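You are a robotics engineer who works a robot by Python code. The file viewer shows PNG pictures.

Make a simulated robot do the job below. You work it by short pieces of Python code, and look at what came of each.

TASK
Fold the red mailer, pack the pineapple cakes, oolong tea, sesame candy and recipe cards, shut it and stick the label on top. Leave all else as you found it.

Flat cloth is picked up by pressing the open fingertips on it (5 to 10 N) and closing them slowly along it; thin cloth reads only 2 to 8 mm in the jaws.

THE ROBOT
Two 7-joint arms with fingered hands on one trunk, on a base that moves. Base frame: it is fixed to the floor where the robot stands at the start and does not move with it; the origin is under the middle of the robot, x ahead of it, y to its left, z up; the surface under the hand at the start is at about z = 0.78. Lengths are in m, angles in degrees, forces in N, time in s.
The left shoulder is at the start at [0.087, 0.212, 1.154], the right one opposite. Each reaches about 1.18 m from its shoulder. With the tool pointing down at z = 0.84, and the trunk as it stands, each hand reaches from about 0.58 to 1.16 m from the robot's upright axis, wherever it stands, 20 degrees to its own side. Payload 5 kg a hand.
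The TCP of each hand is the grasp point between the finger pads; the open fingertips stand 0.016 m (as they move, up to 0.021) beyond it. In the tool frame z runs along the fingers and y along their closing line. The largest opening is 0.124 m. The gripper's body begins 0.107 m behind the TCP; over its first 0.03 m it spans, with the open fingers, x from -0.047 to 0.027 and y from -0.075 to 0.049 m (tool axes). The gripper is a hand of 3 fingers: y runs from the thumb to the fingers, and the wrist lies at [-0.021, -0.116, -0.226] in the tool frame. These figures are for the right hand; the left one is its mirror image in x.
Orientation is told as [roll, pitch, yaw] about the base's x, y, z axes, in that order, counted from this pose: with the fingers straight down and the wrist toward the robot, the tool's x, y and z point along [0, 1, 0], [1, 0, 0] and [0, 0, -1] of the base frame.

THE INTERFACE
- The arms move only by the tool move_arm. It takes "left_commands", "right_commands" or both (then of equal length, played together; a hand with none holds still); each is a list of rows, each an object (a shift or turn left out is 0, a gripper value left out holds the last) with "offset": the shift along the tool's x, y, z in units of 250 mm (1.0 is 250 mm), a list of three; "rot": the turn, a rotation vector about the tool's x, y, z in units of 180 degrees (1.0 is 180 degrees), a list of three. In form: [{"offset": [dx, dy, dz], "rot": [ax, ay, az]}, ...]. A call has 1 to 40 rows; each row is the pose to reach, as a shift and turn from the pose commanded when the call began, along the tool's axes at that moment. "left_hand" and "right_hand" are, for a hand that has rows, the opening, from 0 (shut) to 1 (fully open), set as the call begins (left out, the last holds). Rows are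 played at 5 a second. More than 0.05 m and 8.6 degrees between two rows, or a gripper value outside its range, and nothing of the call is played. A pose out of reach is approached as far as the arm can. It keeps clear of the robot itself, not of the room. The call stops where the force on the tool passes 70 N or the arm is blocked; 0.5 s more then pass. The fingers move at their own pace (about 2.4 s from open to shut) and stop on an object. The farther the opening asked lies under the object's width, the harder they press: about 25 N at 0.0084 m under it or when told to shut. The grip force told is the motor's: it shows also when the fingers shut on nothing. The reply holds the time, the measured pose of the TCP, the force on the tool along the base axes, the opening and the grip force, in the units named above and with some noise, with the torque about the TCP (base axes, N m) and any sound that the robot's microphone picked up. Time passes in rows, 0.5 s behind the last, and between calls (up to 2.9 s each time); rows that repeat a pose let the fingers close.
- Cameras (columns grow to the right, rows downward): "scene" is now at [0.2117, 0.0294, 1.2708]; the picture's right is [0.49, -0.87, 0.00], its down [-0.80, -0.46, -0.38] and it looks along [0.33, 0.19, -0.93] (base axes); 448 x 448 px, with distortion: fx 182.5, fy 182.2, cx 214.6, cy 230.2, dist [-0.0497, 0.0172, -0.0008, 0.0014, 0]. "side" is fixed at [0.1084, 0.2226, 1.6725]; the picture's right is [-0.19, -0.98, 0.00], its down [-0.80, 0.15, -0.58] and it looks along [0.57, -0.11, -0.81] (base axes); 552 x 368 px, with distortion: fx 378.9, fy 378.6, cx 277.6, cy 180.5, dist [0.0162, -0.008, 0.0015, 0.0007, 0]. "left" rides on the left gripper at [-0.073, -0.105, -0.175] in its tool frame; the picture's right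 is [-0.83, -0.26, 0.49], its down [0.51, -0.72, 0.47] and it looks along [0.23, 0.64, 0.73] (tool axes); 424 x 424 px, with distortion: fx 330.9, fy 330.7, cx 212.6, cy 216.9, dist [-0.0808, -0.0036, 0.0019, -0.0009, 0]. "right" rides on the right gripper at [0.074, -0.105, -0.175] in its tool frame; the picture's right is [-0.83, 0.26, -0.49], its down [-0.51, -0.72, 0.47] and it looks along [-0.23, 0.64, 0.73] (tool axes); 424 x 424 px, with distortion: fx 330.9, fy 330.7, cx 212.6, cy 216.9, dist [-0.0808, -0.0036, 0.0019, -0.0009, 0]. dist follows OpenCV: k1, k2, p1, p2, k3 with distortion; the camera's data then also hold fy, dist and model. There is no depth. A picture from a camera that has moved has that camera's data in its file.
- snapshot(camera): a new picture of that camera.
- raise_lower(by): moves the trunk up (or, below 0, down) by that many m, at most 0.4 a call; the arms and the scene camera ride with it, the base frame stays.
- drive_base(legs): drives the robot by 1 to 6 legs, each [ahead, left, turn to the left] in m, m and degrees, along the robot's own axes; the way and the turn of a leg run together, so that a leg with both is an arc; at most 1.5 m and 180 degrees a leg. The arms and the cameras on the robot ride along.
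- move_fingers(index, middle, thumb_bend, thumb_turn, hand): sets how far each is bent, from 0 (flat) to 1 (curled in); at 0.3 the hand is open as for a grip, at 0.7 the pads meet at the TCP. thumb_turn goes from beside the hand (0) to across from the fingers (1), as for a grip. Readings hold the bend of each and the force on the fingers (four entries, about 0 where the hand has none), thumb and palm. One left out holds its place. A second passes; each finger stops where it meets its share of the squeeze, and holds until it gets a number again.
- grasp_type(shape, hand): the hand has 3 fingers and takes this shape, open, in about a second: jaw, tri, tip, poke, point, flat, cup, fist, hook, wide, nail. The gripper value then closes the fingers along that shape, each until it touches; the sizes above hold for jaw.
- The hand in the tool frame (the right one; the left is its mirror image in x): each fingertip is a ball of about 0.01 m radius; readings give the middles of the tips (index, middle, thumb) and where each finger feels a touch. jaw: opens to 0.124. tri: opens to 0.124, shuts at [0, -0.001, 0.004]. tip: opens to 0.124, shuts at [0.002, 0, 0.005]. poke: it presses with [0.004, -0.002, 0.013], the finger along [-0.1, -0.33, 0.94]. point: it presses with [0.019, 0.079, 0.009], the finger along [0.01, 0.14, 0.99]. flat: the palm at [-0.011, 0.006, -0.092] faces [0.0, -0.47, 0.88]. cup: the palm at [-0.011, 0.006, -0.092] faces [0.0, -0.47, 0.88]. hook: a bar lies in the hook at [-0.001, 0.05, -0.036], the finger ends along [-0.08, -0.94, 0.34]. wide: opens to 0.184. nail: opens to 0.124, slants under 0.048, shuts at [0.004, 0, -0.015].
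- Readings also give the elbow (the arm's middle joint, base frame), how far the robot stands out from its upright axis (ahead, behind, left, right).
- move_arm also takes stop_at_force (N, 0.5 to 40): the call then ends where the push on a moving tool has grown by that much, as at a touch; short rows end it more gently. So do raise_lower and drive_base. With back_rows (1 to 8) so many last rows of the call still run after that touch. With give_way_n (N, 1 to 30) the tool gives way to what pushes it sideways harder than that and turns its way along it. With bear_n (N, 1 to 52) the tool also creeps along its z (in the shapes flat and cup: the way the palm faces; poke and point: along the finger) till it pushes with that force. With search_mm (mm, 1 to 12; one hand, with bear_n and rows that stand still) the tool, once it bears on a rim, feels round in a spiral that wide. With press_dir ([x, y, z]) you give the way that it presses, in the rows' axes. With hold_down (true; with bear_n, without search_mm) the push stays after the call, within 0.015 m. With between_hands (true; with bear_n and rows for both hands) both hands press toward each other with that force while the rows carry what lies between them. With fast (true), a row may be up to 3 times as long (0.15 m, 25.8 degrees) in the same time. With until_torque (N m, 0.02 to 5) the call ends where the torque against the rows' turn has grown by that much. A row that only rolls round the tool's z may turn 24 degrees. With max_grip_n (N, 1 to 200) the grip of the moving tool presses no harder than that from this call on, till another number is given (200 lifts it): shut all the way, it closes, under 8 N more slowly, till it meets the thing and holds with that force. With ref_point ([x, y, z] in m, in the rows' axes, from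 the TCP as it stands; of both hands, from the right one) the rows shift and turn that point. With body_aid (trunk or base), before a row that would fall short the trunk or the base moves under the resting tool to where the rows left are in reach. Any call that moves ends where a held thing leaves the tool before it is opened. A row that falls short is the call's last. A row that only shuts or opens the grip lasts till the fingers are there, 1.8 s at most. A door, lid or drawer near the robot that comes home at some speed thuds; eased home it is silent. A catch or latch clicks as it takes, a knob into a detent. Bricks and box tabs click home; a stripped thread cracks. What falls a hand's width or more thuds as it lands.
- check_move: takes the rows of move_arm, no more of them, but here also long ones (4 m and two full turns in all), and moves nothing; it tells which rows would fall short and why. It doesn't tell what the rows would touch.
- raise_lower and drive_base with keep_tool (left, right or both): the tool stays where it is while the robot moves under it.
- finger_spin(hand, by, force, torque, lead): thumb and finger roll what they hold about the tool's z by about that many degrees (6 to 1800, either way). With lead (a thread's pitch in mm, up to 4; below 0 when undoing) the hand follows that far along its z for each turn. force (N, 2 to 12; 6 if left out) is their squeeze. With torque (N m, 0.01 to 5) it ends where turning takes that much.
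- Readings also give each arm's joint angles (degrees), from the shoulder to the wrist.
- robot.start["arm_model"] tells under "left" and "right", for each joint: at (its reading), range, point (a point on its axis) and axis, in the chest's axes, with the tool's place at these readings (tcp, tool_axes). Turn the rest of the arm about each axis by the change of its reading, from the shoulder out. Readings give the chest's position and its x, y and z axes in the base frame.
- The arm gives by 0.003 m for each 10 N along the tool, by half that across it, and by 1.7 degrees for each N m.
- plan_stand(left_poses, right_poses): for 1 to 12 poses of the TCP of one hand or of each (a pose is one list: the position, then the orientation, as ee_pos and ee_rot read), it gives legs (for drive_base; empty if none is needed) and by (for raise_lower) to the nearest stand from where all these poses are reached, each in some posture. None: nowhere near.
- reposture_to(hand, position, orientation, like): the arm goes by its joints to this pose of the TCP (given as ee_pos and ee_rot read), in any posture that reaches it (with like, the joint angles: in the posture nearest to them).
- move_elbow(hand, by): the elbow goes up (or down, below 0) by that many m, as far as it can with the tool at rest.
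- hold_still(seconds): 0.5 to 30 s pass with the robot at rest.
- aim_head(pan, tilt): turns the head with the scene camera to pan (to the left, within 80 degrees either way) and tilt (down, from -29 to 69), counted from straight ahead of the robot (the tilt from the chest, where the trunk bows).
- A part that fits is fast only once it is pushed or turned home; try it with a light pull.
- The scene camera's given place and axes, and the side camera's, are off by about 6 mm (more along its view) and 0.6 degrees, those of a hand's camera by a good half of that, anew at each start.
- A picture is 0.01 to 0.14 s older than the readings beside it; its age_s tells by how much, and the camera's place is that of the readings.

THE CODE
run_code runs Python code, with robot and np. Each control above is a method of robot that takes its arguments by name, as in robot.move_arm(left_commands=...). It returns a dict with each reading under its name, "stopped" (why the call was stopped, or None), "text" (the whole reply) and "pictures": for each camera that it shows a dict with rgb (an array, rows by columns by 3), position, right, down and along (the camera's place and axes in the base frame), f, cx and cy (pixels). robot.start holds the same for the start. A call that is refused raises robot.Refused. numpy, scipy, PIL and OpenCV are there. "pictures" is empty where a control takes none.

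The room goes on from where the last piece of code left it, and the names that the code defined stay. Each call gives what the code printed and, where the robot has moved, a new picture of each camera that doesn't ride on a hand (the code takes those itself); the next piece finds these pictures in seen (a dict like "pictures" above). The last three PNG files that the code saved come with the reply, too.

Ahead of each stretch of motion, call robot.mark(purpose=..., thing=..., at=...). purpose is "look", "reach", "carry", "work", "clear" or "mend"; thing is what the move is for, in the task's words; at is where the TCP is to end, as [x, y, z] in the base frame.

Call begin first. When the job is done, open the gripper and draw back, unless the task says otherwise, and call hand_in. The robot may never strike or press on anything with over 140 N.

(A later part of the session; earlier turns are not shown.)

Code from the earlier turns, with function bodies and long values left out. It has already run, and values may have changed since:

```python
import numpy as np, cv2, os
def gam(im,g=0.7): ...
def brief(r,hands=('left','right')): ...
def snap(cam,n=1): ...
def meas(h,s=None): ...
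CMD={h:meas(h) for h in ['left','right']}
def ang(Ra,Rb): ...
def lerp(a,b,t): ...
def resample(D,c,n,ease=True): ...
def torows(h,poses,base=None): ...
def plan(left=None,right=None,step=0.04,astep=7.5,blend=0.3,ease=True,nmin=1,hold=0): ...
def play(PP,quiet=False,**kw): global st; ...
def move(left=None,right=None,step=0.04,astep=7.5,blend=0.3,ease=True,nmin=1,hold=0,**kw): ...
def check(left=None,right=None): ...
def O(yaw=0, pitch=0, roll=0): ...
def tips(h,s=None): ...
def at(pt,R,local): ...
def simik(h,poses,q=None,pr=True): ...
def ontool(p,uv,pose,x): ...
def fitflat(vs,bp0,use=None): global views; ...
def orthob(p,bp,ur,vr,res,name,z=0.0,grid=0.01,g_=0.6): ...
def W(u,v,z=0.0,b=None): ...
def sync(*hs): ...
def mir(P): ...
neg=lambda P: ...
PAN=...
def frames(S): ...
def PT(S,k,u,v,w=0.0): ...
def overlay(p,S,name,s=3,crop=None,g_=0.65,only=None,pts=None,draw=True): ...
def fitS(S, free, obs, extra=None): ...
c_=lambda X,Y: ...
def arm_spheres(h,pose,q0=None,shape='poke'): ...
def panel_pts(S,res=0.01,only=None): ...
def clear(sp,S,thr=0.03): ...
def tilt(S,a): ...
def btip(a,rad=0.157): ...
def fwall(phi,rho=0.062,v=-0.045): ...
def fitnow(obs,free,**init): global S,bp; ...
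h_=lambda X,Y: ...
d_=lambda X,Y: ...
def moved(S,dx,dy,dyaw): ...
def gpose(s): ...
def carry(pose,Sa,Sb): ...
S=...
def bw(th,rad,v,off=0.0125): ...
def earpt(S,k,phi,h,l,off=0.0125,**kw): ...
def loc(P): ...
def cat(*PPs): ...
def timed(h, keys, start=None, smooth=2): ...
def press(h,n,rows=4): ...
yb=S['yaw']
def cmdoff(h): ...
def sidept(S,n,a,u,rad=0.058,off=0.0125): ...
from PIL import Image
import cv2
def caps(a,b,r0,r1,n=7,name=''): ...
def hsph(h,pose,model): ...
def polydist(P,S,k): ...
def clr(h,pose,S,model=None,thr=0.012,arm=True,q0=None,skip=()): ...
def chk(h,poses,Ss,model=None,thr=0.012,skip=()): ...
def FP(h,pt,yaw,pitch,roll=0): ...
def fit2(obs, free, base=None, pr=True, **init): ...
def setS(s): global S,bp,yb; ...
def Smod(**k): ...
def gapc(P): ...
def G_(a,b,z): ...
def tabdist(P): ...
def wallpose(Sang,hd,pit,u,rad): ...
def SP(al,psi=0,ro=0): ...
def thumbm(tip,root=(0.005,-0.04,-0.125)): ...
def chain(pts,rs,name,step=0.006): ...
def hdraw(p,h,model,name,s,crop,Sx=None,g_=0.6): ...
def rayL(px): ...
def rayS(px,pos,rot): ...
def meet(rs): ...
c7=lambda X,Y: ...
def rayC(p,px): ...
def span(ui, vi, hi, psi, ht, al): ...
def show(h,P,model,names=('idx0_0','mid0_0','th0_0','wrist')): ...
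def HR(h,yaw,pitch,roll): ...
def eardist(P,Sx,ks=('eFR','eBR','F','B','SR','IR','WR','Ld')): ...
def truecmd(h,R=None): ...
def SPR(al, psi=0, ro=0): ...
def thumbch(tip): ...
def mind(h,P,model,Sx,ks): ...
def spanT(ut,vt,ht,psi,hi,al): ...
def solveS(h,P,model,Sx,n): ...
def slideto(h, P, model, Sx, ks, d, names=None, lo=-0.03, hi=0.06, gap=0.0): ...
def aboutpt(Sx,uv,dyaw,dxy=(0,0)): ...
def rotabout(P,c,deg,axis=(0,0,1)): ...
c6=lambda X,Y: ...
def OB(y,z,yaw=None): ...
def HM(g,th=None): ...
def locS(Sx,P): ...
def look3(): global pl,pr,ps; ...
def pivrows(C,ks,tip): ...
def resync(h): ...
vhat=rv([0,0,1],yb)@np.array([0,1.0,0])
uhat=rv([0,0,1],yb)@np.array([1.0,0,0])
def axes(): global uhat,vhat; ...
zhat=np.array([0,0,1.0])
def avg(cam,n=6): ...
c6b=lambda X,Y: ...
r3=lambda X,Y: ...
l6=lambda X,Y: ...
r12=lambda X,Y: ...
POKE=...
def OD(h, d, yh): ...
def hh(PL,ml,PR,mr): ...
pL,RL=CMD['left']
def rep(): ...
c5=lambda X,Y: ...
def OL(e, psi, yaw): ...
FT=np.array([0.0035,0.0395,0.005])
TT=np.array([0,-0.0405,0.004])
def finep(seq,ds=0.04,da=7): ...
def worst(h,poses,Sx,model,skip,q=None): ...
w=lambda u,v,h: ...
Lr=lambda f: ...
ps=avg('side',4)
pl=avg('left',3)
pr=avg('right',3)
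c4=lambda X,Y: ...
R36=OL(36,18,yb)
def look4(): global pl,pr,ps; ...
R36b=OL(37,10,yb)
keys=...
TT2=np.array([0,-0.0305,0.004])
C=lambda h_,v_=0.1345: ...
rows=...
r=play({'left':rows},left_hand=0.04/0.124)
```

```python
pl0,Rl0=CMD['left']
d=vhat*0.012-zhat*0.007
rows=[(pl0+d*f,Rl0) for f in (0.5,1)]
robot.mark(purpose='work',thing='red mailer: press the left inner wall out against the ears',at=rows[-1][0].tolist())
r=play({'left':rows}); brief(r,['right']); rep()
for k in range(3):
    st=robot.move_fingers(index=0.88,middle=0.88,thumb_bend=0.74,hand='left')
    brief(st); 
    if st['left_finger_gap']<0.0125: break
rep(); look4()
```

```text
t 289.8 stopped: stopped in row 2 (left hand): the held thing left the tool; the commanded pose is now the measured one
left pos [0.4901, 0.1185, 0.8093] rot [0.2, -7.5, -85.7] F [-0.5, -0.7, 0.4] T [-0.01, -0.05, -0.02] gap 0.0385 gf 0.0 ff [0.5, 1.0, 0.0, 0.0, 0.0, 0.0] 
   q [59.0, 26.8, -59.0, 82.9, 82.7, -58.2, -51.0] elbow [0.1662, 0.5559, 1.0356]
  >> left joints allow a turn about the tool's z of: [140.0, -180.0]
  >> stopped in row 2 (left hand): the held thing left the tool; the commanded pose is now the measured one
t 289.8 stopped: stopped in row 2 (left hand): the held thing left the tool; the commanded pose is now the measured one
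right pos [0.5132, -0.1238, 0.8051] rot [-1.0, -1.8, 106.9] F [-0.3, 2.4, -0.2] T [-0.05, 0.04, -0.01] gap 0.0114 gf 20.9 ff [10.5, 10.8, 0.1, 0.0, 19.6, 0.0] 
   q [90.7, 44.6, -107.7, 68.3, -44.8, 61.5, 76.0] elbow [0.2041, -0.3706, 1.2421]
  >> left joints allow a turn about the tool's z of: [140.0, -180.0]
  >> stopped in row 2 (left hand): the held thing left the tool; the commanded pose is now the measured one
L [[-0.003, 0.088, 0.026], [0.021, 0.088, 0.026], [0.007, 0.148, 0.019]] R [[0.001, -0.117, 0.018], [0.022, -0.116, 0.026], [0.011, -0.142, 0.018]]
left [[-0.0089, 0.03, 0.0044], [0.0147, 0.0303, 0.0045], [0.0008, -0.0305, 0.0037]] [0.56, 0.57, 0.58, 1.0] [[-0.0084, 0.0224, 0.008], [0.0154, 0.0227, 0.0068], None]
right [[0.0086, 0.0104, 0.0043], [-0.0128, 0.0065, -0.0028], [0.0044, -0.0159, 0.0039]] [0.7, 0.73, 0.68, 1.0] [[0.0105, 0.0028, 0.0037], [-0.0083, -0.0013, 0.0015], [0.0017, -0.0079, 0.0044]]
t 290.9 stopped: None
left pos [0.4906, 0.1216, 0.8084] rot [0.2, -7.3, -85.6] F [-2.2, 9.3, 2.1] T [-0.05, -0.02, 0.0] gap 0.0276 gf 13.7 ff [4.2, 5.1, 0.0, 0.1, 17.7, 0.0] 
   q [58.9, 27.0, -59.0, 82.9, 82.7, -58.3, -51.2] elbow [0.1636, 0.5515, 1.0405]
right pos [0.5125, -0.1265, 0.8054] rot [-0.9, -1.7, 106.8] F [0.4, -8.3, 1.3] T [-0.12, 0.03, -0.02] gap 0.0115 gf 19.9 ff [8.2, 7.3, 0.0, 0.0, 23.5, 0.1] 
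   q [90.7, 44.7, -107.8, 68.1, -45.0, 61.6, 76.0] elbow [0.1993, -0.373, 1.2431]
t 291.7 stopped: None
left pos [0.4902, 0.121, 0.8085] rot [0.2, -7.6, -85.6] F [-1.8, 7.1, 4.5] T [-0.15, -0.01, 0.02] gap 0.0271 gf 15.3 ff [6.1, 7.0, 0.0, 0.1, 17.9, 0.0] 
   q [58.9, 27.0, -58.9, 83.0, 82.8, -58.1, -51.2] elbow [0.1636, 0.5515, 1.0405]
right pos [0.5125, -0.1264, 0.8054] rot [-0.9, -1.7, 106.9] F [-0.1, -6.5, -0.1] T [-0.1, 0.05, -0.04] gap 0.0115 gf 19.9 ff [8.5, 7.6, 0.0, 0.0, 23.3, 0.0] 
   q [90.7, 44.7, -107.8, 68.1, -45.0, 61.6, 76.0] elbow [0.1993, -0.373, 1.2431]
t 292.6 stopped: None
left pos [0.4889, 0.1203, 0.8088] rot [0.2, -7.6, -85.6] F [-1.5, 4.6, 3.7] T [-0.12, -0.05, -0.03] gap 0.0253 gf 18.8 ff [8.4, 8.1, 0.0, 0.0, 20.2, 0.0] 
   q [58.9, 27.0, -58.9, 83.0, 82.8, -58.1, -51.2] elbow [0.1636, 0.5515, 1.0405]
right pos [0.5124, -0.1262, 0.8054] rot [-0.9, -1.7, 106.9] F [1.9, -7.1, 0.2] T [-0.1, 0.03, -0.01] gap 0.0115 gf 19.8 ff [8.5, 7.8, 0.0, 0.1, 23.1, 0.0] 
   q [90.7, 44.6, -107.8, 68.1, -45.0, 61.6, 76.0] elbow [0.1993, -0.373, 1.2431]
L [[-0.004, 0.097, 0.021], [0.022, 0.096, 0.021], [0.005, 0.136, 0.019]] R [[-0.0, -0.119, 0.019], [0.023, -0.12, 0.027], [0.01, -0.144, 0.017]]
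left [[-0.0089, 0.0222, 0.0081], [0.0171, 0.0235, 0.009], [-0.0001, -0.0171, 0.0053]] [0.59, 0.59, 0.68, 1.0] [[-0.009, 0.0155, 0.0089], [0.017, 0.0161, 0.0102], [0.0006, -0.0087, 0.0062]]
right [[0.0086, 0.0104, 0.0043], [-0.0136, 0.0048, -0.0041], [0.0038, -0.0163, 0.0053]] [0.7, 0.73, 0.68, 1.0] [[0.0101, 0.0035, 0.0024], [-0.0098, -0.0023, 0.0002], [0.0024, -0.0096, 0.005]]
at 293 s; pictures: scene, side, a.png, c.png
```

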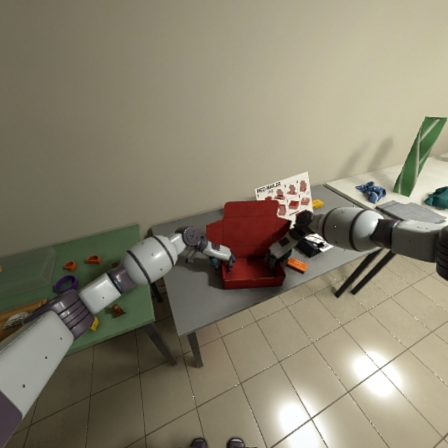

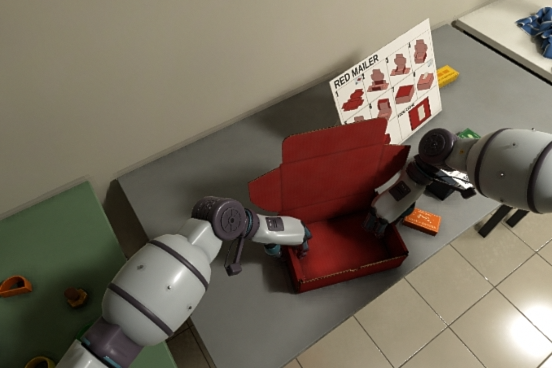

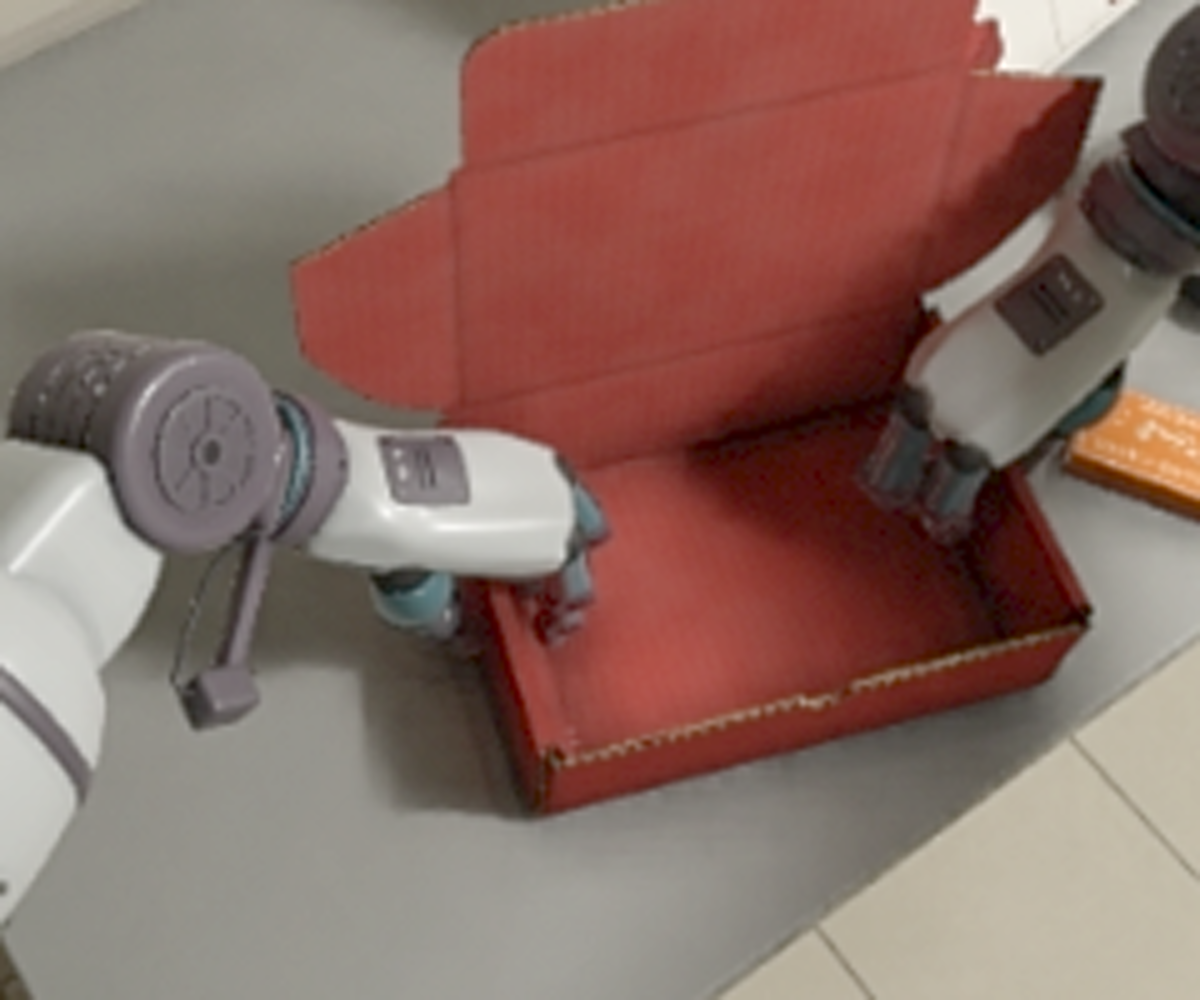

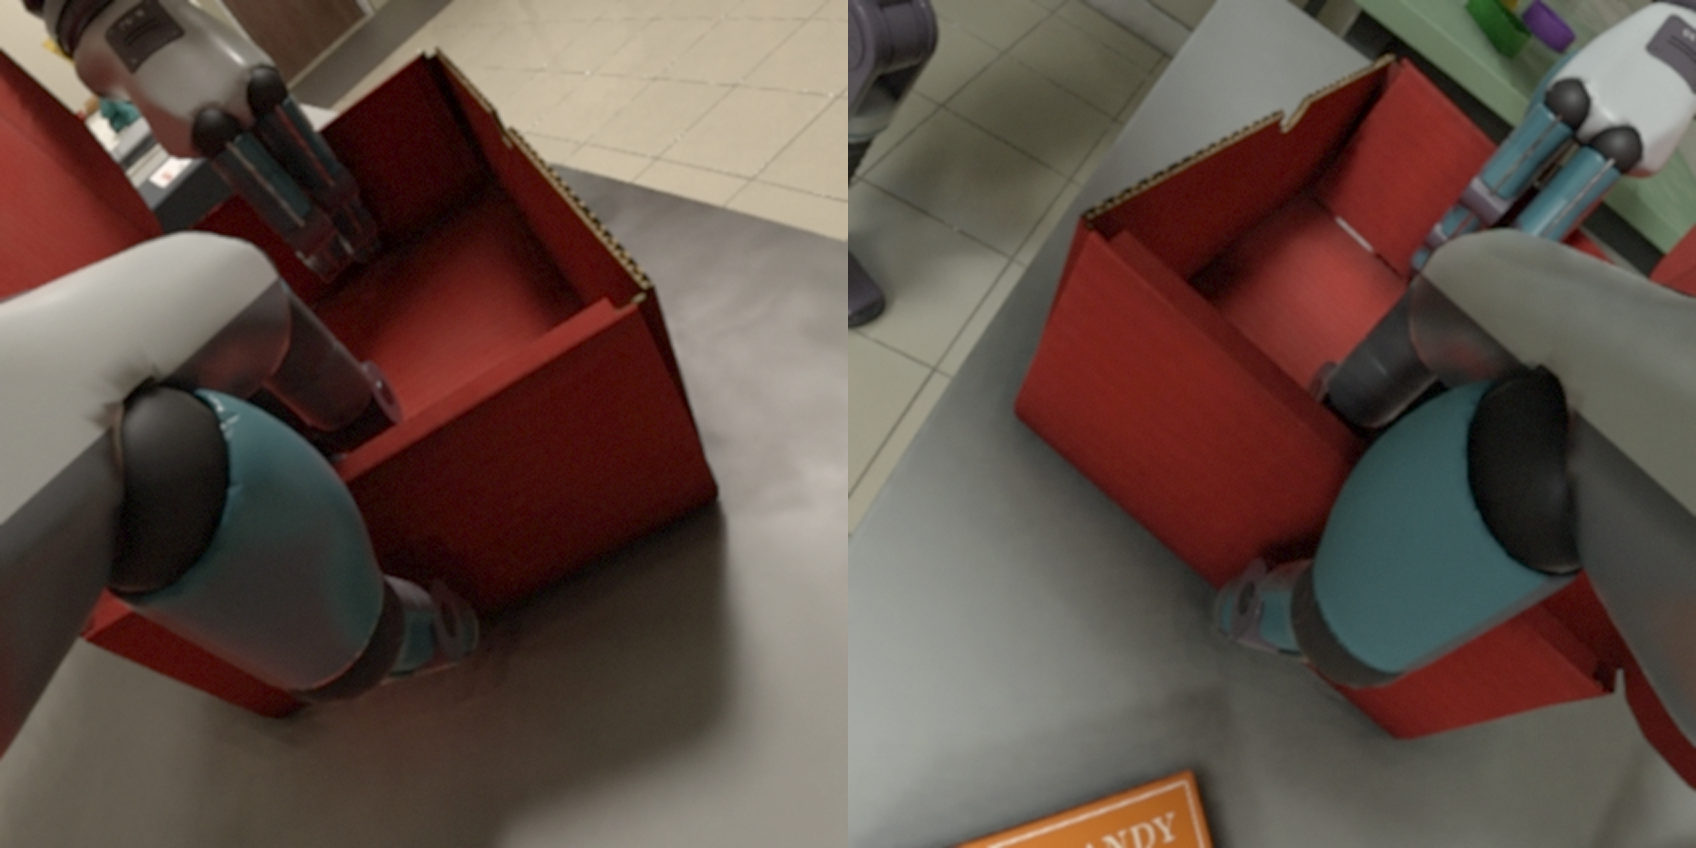

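```python
resync('left'); pl0,Rl0=CMD['left']
Cb=pl0+Rl0@np.array(st['left_fingertips'][2])
rows=[rotabout((pl0+zhat*0.001*k,Rl0),Cb+zhat*0.001*k,-a,uhat) for k,a in ((1,5),(1.5,9))]
print(loc(rows[-1][0]+rows[-1][1]@np.array([0,0.022,0.008])))
robot.mark(purpose='work',thing='red mailer: ease the left tabs over the floor to their slots',at=rows[-1][0].tolist())
r=play({'left':rows}); brief(r,['right']); rep()
for k in range(3):
    if st['left_finger_gap']<0.0125: break
    g0=st['left_finger_gap']
    st=robot.move_fingers(index=0.9,middle=0.9,thumb_bend=0.74,hand='left')
    brief(st)
    if g0-st['left_finger_gap']<0.001: break
rep(); look4()
```

```text
[[0.006 0.096 0.028]]
t 293.5 stopped: None
left pos [0.4914, 0.1228, 0.811] rot [0.1, -16.1, -85.7] F [-1.2, 8.3, 0.2] T [0.07, 0.06, -0.06] gap 0.0214 gf 15.0 ff [4.9, 5.3, 0.0, 0.1, 19.0, 0.0] 
   q [55.0, 27.6, -54.2, 82.0, 90.6, -55.7, -59.9] elbow [0.142, 0.5595, 1.0206]
  >> left joints allow a turn about the tool's z of: [140.0, -180.0]
t 293.5 stopped: None
right pos [0.5126, -0.1278, 0.8047] rot [-0.9, -1.7, 106.8] F [0.0, -8.6, 0.5] T [-0.09, 0.01, -0.02] gap 0.0115 gf 19.8 ff [8.1, 7.4, 0.1, 0.0, 23.6, 0.0] 
   q [90.8, 44.7, -107.8, 68.1, -45.0, 61.6, 76.0] elbow [0.1993, -0.373, 1.2431]
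  >> left joints allow a turn about the tool's z of: [140.0, -180.0]
L [[-0.001, 0.099, 0.028], [0.024, 0.099, 0.025], [0.008, 0.134, 0.021]] R [[-0.0, -0.122, 0.019], [0.023, -0.122, 0.027], [0.011, -0.146, 0.017]]
left [[-0.0087, 0.0218, 0.007], [0.0164, 0.0218, 0.0098], [0.0003, -0.0139, 0.0043]] [0.59, 0.6, 0.68, 1.0] [[-0.0081, 0.0142, 0.0065], [0.0168, 0.0146, 0.0076], [0.0, -0.0063, 0.0061]]
right [[0.0092, 0.009, 0.0037], [-0.0136, 0.0048, -0.0041], [0.0035, -0.0168, 0.0048]] [0.71, 0.73, 0.68, 1.0] [[0.01, 0.002, 0.003], [-0.0108, -0.0021, -0.0002], [0.0018, -0.0095, 0.005]]
t 294.8 stopped: None
left pos [0.4908, 0.1226, 0.8103] rot [0.0, -16.1, -85.6] F [0.0, 8.3, -0.4] T [0.15, 0.05, -0.03] gap 0.0117 gf 15.6 ff [5.7, 5.9, 0.1, 0.0, 20.1, 0.1] 
   q [55.0, 27.6, -54.2, 81.9, 90.6, -55.8, -59.9] elbow [0.142, 0.5595, 1.0206]
right pos [0.5125, -0.1275, 0.8047] rot [-0.9, -1.7, 106.8] F [1.2, -8.1, -0.2] T [-0.1, 0.0, 0.01] gap 0.0115 gf 19.2 ff [7.9, 7.4, 0.0, 0.1, 23.7, 0.0] 
   q [90.8, 44.7, -107.8, 68.1, -45.0, 61.6, 76.0] elbow [0.1993, -0.373, 1.2431]
L [[-0.002, 0.11, 0.025], [0.022, 0.109, 0.026], [0.006, 0.134, 0.021]] R [[-0.001, -0.122, 0.019], [0.023, -0.121, 0.027], [0.011, -0.146, 0.017]]
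left [[-0.009, 0.0111, 0.006], [0.0155, 0.0121, 0.0056], [-0.0006, -0.0135, 0.0035]] [0.68, 0.68, 0.69, 1.0] [[-0.0088, 0.0057, 0.0031], [0.0163, 0.0049, 0.0044], [-0.0002, -0.0054, 0.006]]
right [[0.0092, 0.009, 0.0037], [-0.0136, 0.0048, -0.0041], [0.0035, -0.0168, 0.0048]] [0.71, 0.73, 0.68, 1.0] [[0.0112, 0.002, 0.0027], [-0.0104, -0.0021, -0.0001], [0.0018, -0.0094, 0.0051]]
at 295 s; pictures: scene, side, a.png, c.png
```

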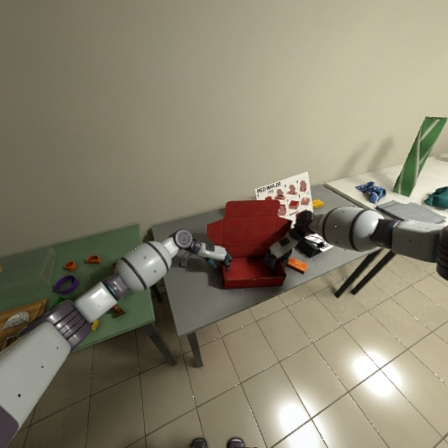

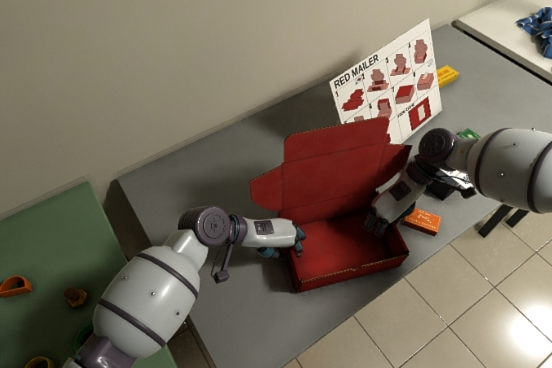

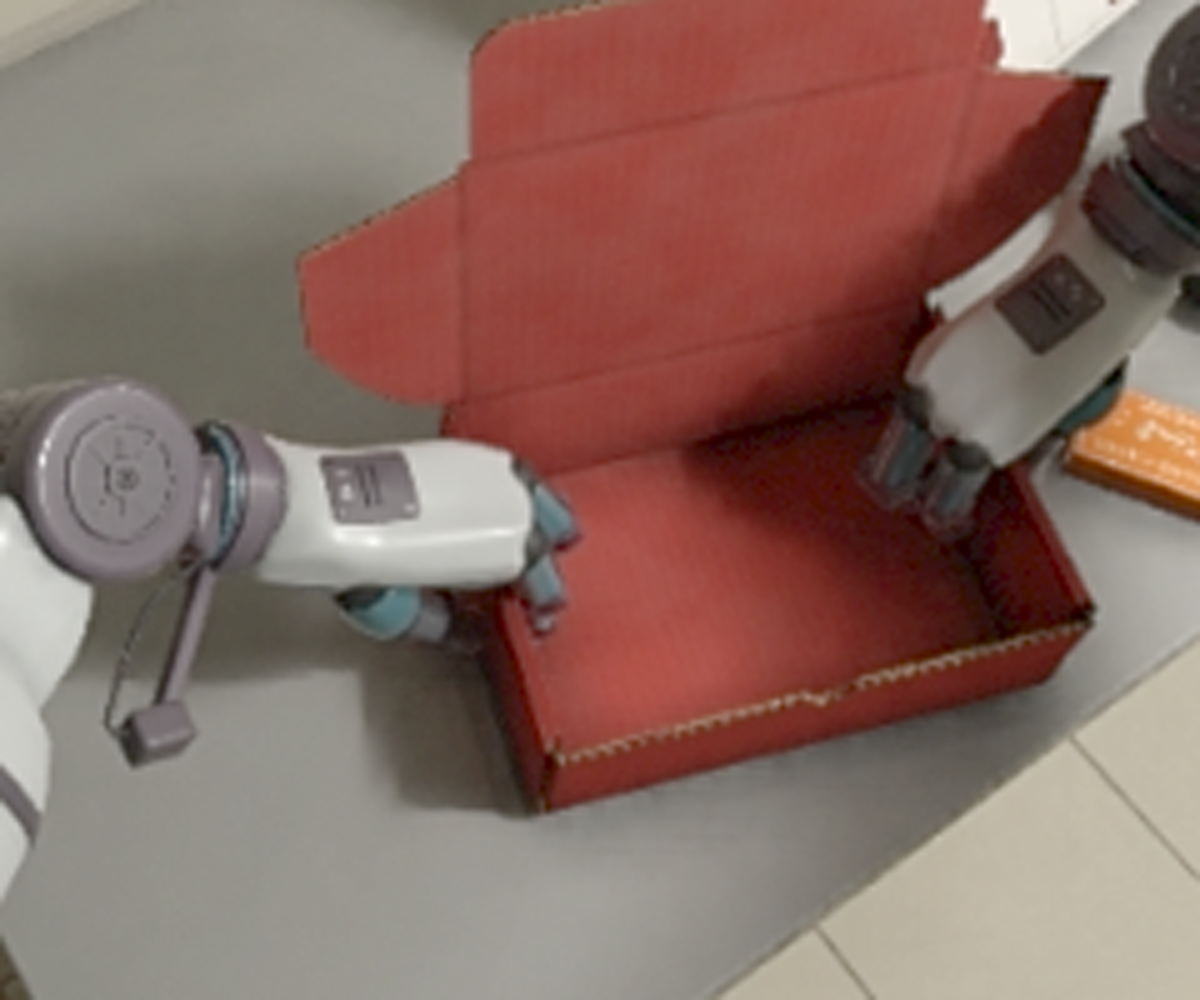

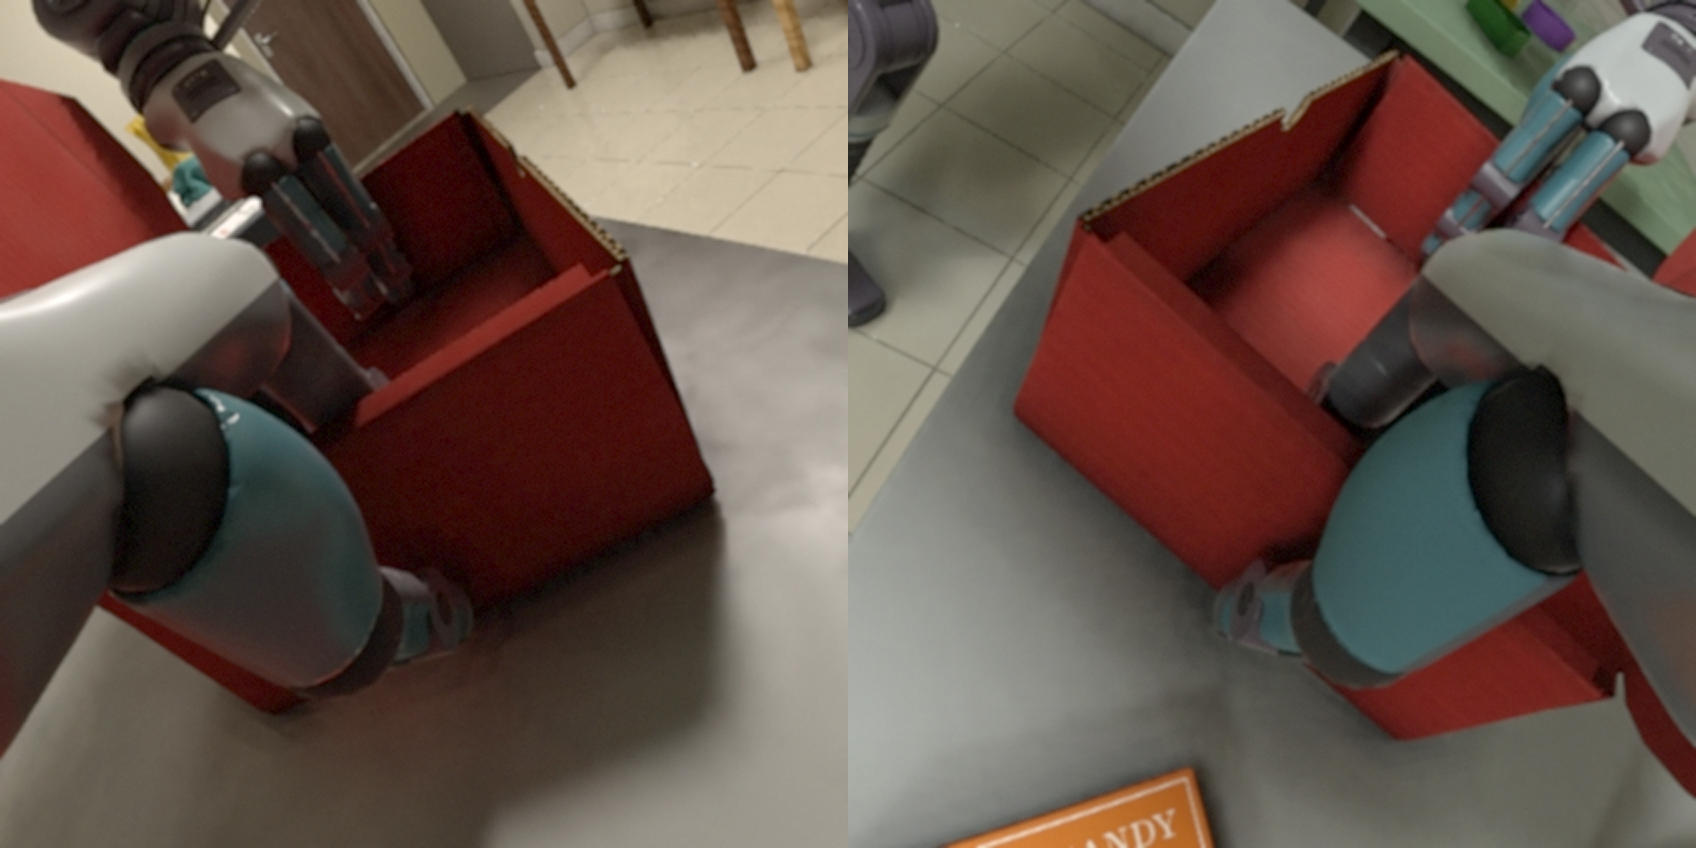

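```python
st=robot.move_fingers(index=0.9,middle=0.9,hand='left'); brief(st)
pl0,Rl0=CMD['left']
Cb=pl0+Rl0@np.array([0,-0.001,0.004])
rows=[rotabout((pl0+d_,Rl0),Cb+d_,a,uhat) for d_,a in ((vhat*0.001-zhat*0.001,6),(vhat*0.003-zhat*0.002,12))]
robot.mark(purpose='work',thing='red mailer: draw the left inner wall down into its slots',at=rows[-1][0].tolist())
r=play({'left':rows}); brief(r,['right']); rep(); look4()
```

```text
t 295.7 stopped: None
left pos [0.4906, 0.1221, 0.8101] rot [0.0, -16.1, -85.6] F [-0.5, 7.1, -1.6] T [0.18, 0.04, -0.04] gap 0.0116 gf 19.7 ff [6.5, 9.7, 0.1, 0.0, 23.6, 0.1] 
   q [55.0, 27.6, -54.2, 81.9, 90.6, -55.9, -60.0] elbow [0.1425, 0.5609, 1.0228]
right pos [0.5128, -0.1264, 0.805] rot [-0.9, -1.7, 106.9] F [1.3, -7.1, 0.3] T [-0.11, -0.01, 0.0] gap 0.0115 gf 19.3 ff [7.9, 8.0, 0.0, 0.1, 23.4, 0.1] 
   q [90.8, 44.7, -107.8, 68.1, -45.0, 61.6, 76.0] elbow [0.1993, -0.373, 1.2431]
t 296.6 stopped: None
left pos [0.4899, 0.1229, 0.8089] rot [0.0, -4.4, -85.9] F [-0.6, 4.5, -1.1] T [0.05, 0.02, -0.07] gap 0.0109 gf 17.1 ff [6.3, 8.9, 0.1, 0.1, 18.8, 0.0] 
   q [60.1, 26.6, -60.1, 83.0, 80.5, -60.0, -48.7] elbow [0.1724, 0.5537, 1.0468]
  >> left joints allow a turn about the tool's z of: [140.0, -180.0]
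t 296.6 stopped: None
right pos [0.5141, -0.1254, 0.8054] rot [-0.9, -1.8, 106.9] F [1.3, -3.9, 0.1] T [-0.09, 0.03, -0.03] gap 0.0115 gf 20.0 ff [8.6, 9.2, 0.0, 0.0, 21.9, 0.0] 
   q [90.7, 44.6, -107.8, 68.2, -44.9, 61.6, 76.0] elbow [0.2037, -0.3711, 1.2411]
  >> left joints allow a turn about the tool's z of: [140.0, -180.0]
L [[-0.004, 0.112, 0.022], [0.021, 0.112, 0.022], [0.006, 0.137, 0.022]] R [[0.001, -0.12, 0.019], [0.024, -0.119, 0.027], [0.012, -0.144, 0.018]]
left [[-0.01, 0.0104, 0.0048], [0.0152, 0.0101, 0.005], [0.0, -0.0145, 0.0036]] [0.7, 0.7, 0.69, 1.0] [[-0.0105, 0.0024, 0.0046], [0.0153, 0.0036, 0.0047], [0.0, -0.0054, 0.0051]]
right [[0.0092, 0.009, 0.0037], [-0.0136, 0.0048, -0.0041], [0.0035, -0.0168, 0.0048]] [0.71, 0.73, 0.68, 1.0] [[0.0109, 0.0027, 0.0027], [-0.009, -0.0024, 0.0003], [0.002, -0.0083, 0.0059]]
at 297 s; pictures: scene, side, a.png, c.png
```

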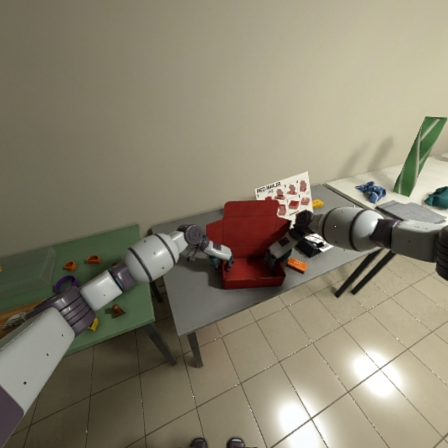

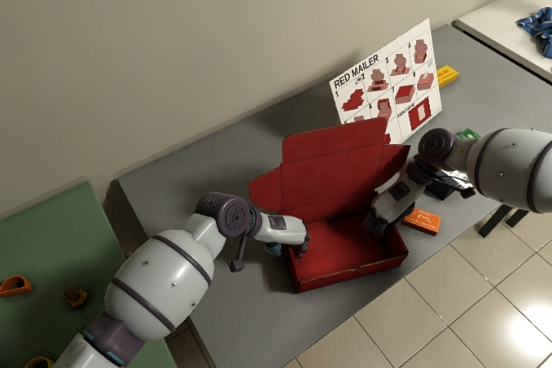

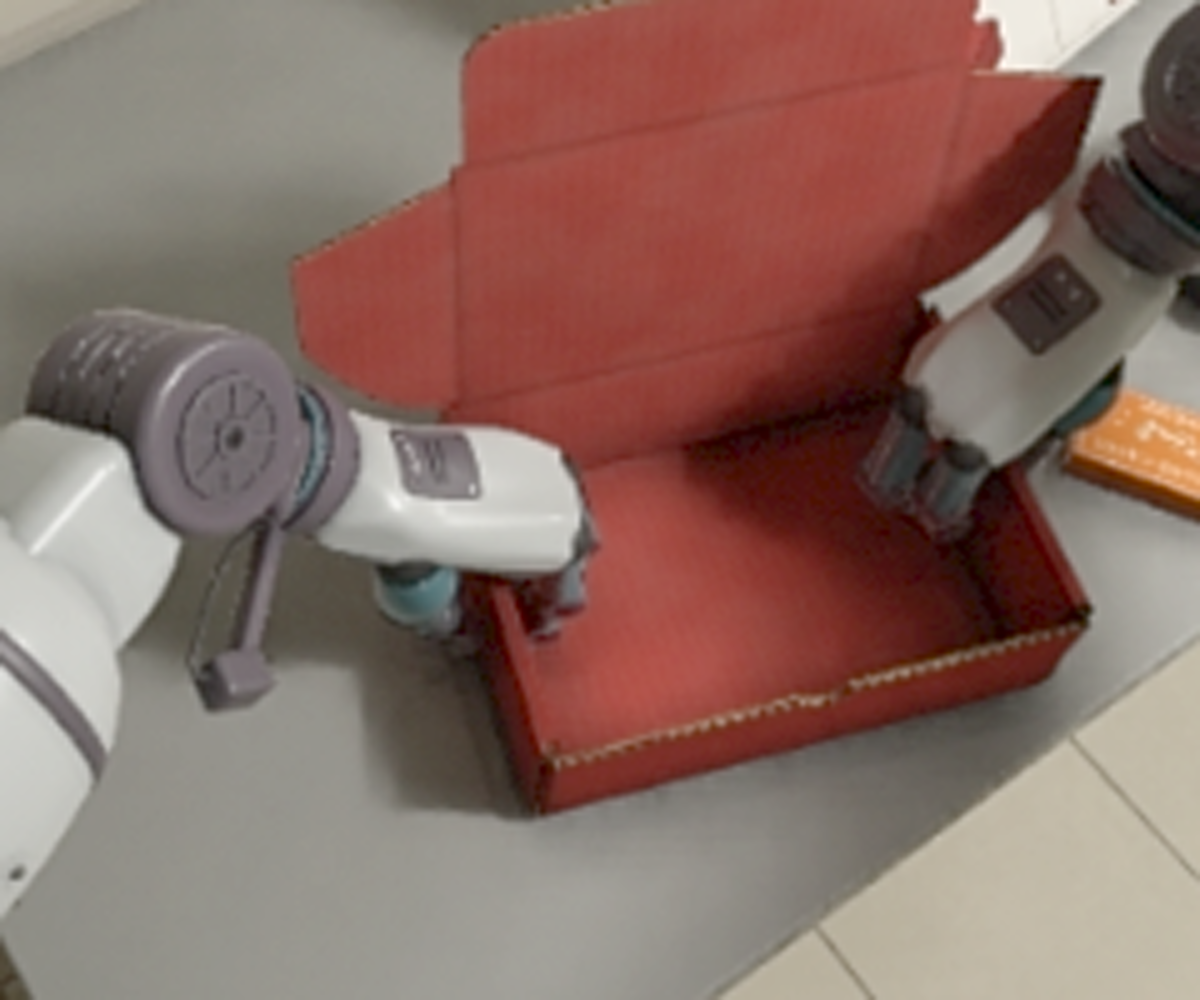

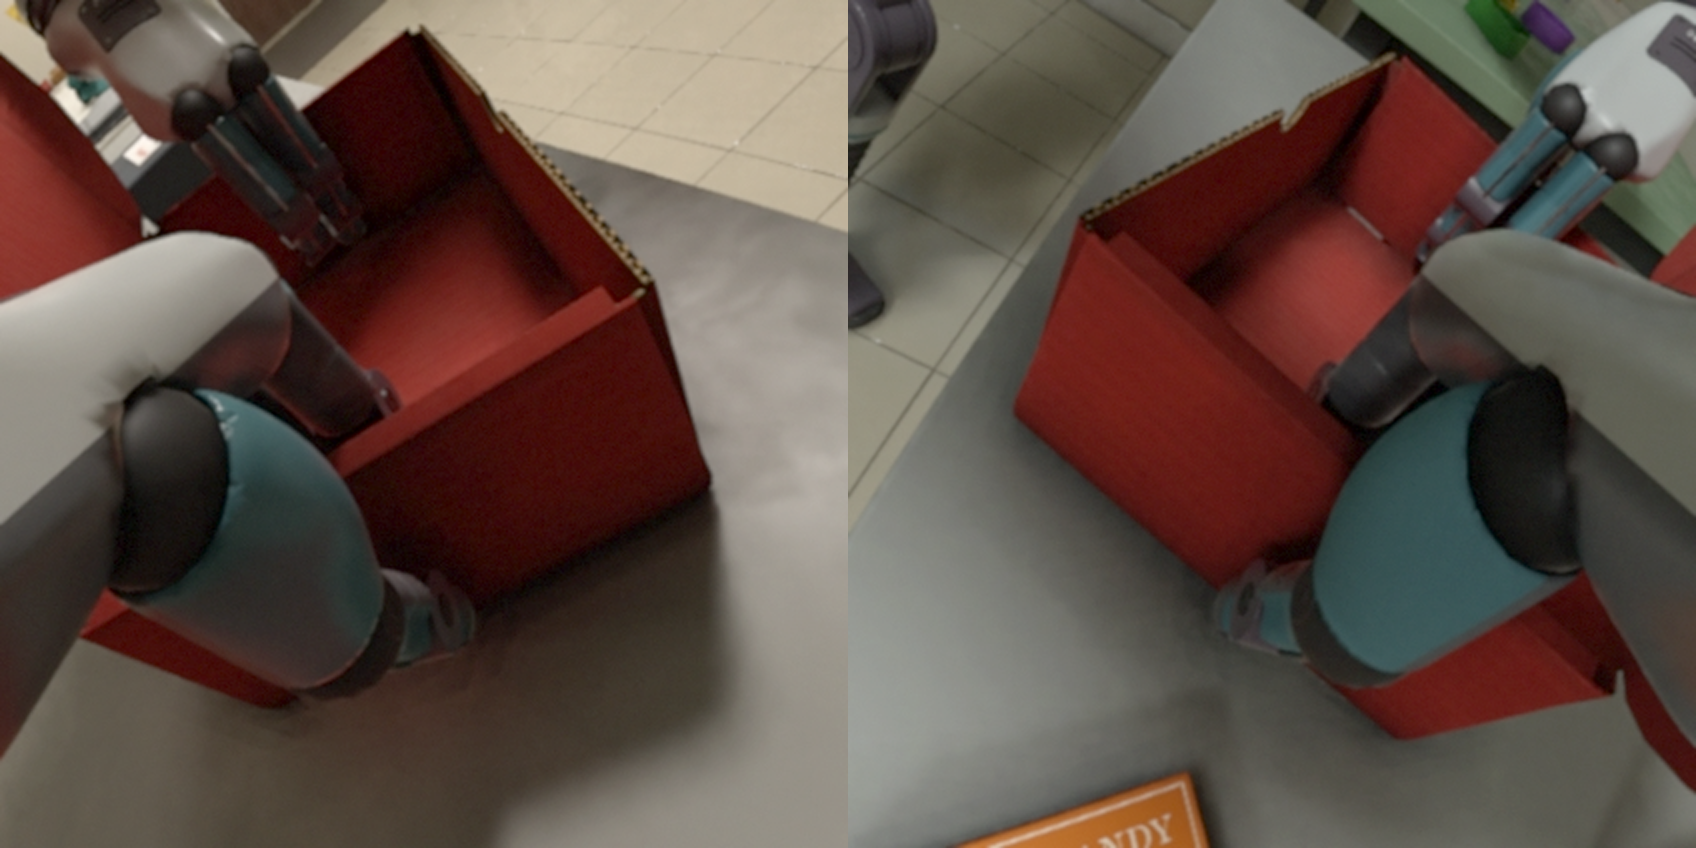

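```python
resync('right'); pr0,Rr0=CMD['right']
Rpr=OD('right',(0.3,0.28,-0.91),(0.35,0.9,0))
PK2=np.array([0.0048,0.0008,0.0039])
Phr=at(W(-0.072,0.108,0.125),Rpr,PK2)
print(ang(Rr0,Rpr))
Lr=lambda f: lerp((pr0,Rr0),Phr,f)[1]
keys=[(2,(pr0+zhat*0.002,Rr0)),(5,(pr0+zhat*0.095-uhat*0.008,Lr(0.05))),(9,(W(-0.045,-0.02,0.14),Lr(0.52))),(13,Phr)]
rr=timed('right',keys,smooth=1)
Sx=Smod(SL=89,TL=90,IL=90,eFL=89,eBL=89)
chk('right',rr,Sx,HM(0.035),thr=0.01)
print([hh(meas('left'),HM(0.01),P,POKE) for P in rr[-2:]+[at(W(-0.064,0.1205,0.097),Rpr,PK2)]])
check(right=rr+[at(W(-0.064,0.1205,0.097),Rpr,PK2)])
```

```text
47.23663597311456
0 [ 0.513 -0.124  0.806] [  91   45 -108   68  -45   62   76]  {'base': ('idx0_0', 0.0081)}
1 [ 0.512 -0.124  0.815] [  91   45 -108   69  -45   62   77]  {}
2 [ 0.51  -0.124  0.838] [  93   47 -108   72  -45   62   78]  {}
3 [ 0.507 -0.124  0.869] [  96   49 -107   75  -45   63   80]  {'TR': ('th0_0', 0.0093)}
4 [ 0.502 -0.118  0.894] [  97   51 -107   78  -44   62   82]  {}
5 [ 0.491 -0.099  0.906] [  96   53 -106   82  -42   59   83]  {}
6 [ 0.477 -0.074  0.911] [  95   55 -104   87  -39   54   84]  {}
7 [ 0.463 -0.048  0.917] [  92   57 -102   91  -37   49   84]  {}
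8 [ 0.451 -0.022  0.92 ] [  90   58 -100   95  -33   43   83]  {}
9 [0.441 0.007 0.919] [ 86  58 -98  97 -29  38  80]  {}
10 [0.433 0.038 0.916] [ 81  58 -94 100 -25  33  76]  {}
11 [0.425 0.068 0.913] [ 75  57 -90 102 -20  28  71]  {}
12 [0.417 0.099 0.91 ] [ 68  56 -84 104 -15  24  65]  {}
[(0.034, 'idx2_8', 'idx0_0'), (0.038, 'palm', 'idx0_0'), (0.017, 'palm', 'mid0_8')]
right : every row is in reach
right fingertips at the last pose, as now bent (base frame): [[0.417, 0.123, 0.884], [0.436, 0.11, 0.89], [0.42, 0.103, 0.867]]
at 297 s; pictures: scene, side
```

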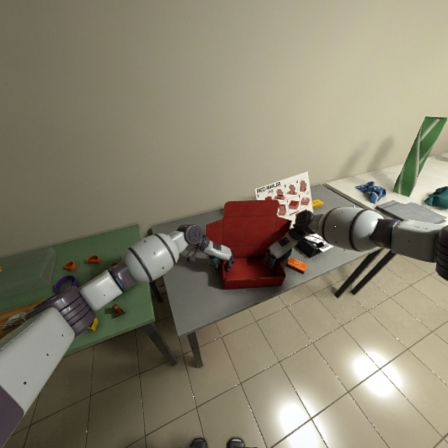

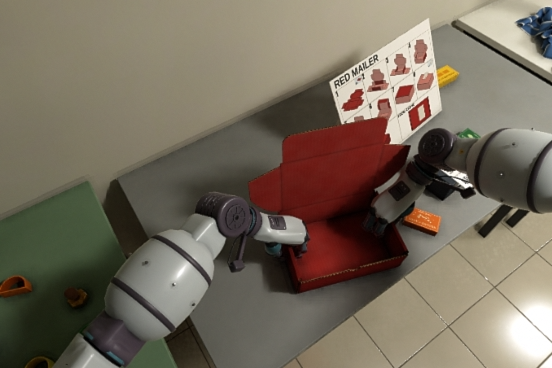

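```python
Rpr=OD('right',(0.36,0.28,-0.89),(0.35,0.9,0))
Phr=at(W(-0.076,0.11,0.125),Rpr,PK2)
keys=[(2,(pr0+zhat*0.002,Rr0)),(5,(pr0+zhat*0.097-uhat*0.008,Lr(0.04))),(9,(W(-0.045,-0.02,0.142),Lr(0.52))),(13,Phr)]
rr=timed('right',keys,smooth=1)
robot.mark(purpose='reach',thing='red mailer: top of the left double wall',at=Phr[0].tolist())
r=play({'right':rr},right_hand=0.2); brief(r,['left'])
if not r['stopped']:
    st=robot.grasp_type(shape='poke',hand='right'); brief(st)
rep()
ps=avg('side',3); pl=avg('left',3)
overlay(ps,S,'a.png',5,(190,130,430,330),g_=0.55,draw=False)
overlay(pl,S,'c.png',3,None,g_=0.65,draw=False)
```

```text
t 299.7 stopped: None
right pos [0.412, 0.1008, 0.9113] rot [-13.2, -40.4, 85.7] F [0.2, 0.7, -0.1] T [0.04, 0.01, 0.0] gap 0.0382 gf 0.1 ff [0.1, 0.1, 0.1, 0.0, 0.1, 0.0] 
   q [64.7, 56.0, -81.2, 104.7, -16.2, 23.1, 61.6] elbow [0.0828, -0.4357, 1.1561]
  >> right joints allow a turn about the tool's z of: [200.0, -230.0]
t 299.7 stopped: None
left pos [0.4902, 0.1216, 0.8088] rot [-0.1, -4.7, -85.7] F [-0.9, 0.0, -0.9] T [0.01, 0.01, 0.01] gap 0.0114 gf 16.4 ff [8.6, 7.9, 0.1, 0.0, 16.5, 0.0] 
   q [60.1, 26.5, -60.1, 83.0, 80.5, -59.9, -48.6] elbow [0.1709, 0.548, 1.0456]
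  >> right joints allow a turn about the tool's z of: [200.0, -230.0]
t 301.3 stopped: None
left pos [0.4902, 0.1215, 0.809] rot [-0.1, -4.7, -85.7] F [0.5, 0.2, -1.5] T [0.05, 0.03, 0.01] gap 0.0114 gf 16.0 ff [8.6, 7.9, 0.0, 0.1, 16.6, 0.0] 
   q [60.1, 26.5, -60.1, 83.0, 80.5, -59.9, -48.6] elbow [0.1709, 0.548, 1.0456]
right pos [0.4121, 0.1007, 0.9113] rot [-13.2, -40.6, 85.9] F [-0.1, 0.2, -0.2] T [0.02, 0.03, 0.02] gap 0.0001 gf 0.0 ff [0.0, 0.1, 0.0, 0.1, 0.0, 0.0] 
   q [64.6, 56.0, -81.0, 104.6, -16.1, 23.3, 61.4] elbow [0.0828, -0.4357, 1.1561]
L [[-0.004, 0.11, 0.023], [0.021, 0.111, 0.022], [0.006, 0.135, 0.021]] R [[-0.075, 0.111, 0.127], [-0.077, 0.069, 0.166], [-0.105, 0.087, 0.159]]
left [[-0.0102, 0.0109, 0.0042], [0.0152, 0.0101, 0.005], [-0.0006, -0.0141, 0.004]] [0.69, 0.7, 0.69, 1.0] [[-0.0097, 0.0036, 0.0044], [0.014, 0.0026, 0.0025], [0.0001, -0.0065, 0.0049]]
right [[0.0036, 0.0027, 0.0036], [-0.0131, -0.0042, -0.0506], [0.0197, 0.0015, -0.0438]] [0.7, 0.9, 1.0, 0.86] None
at 301 s; pictures: scene, side, a.png, c.png
```

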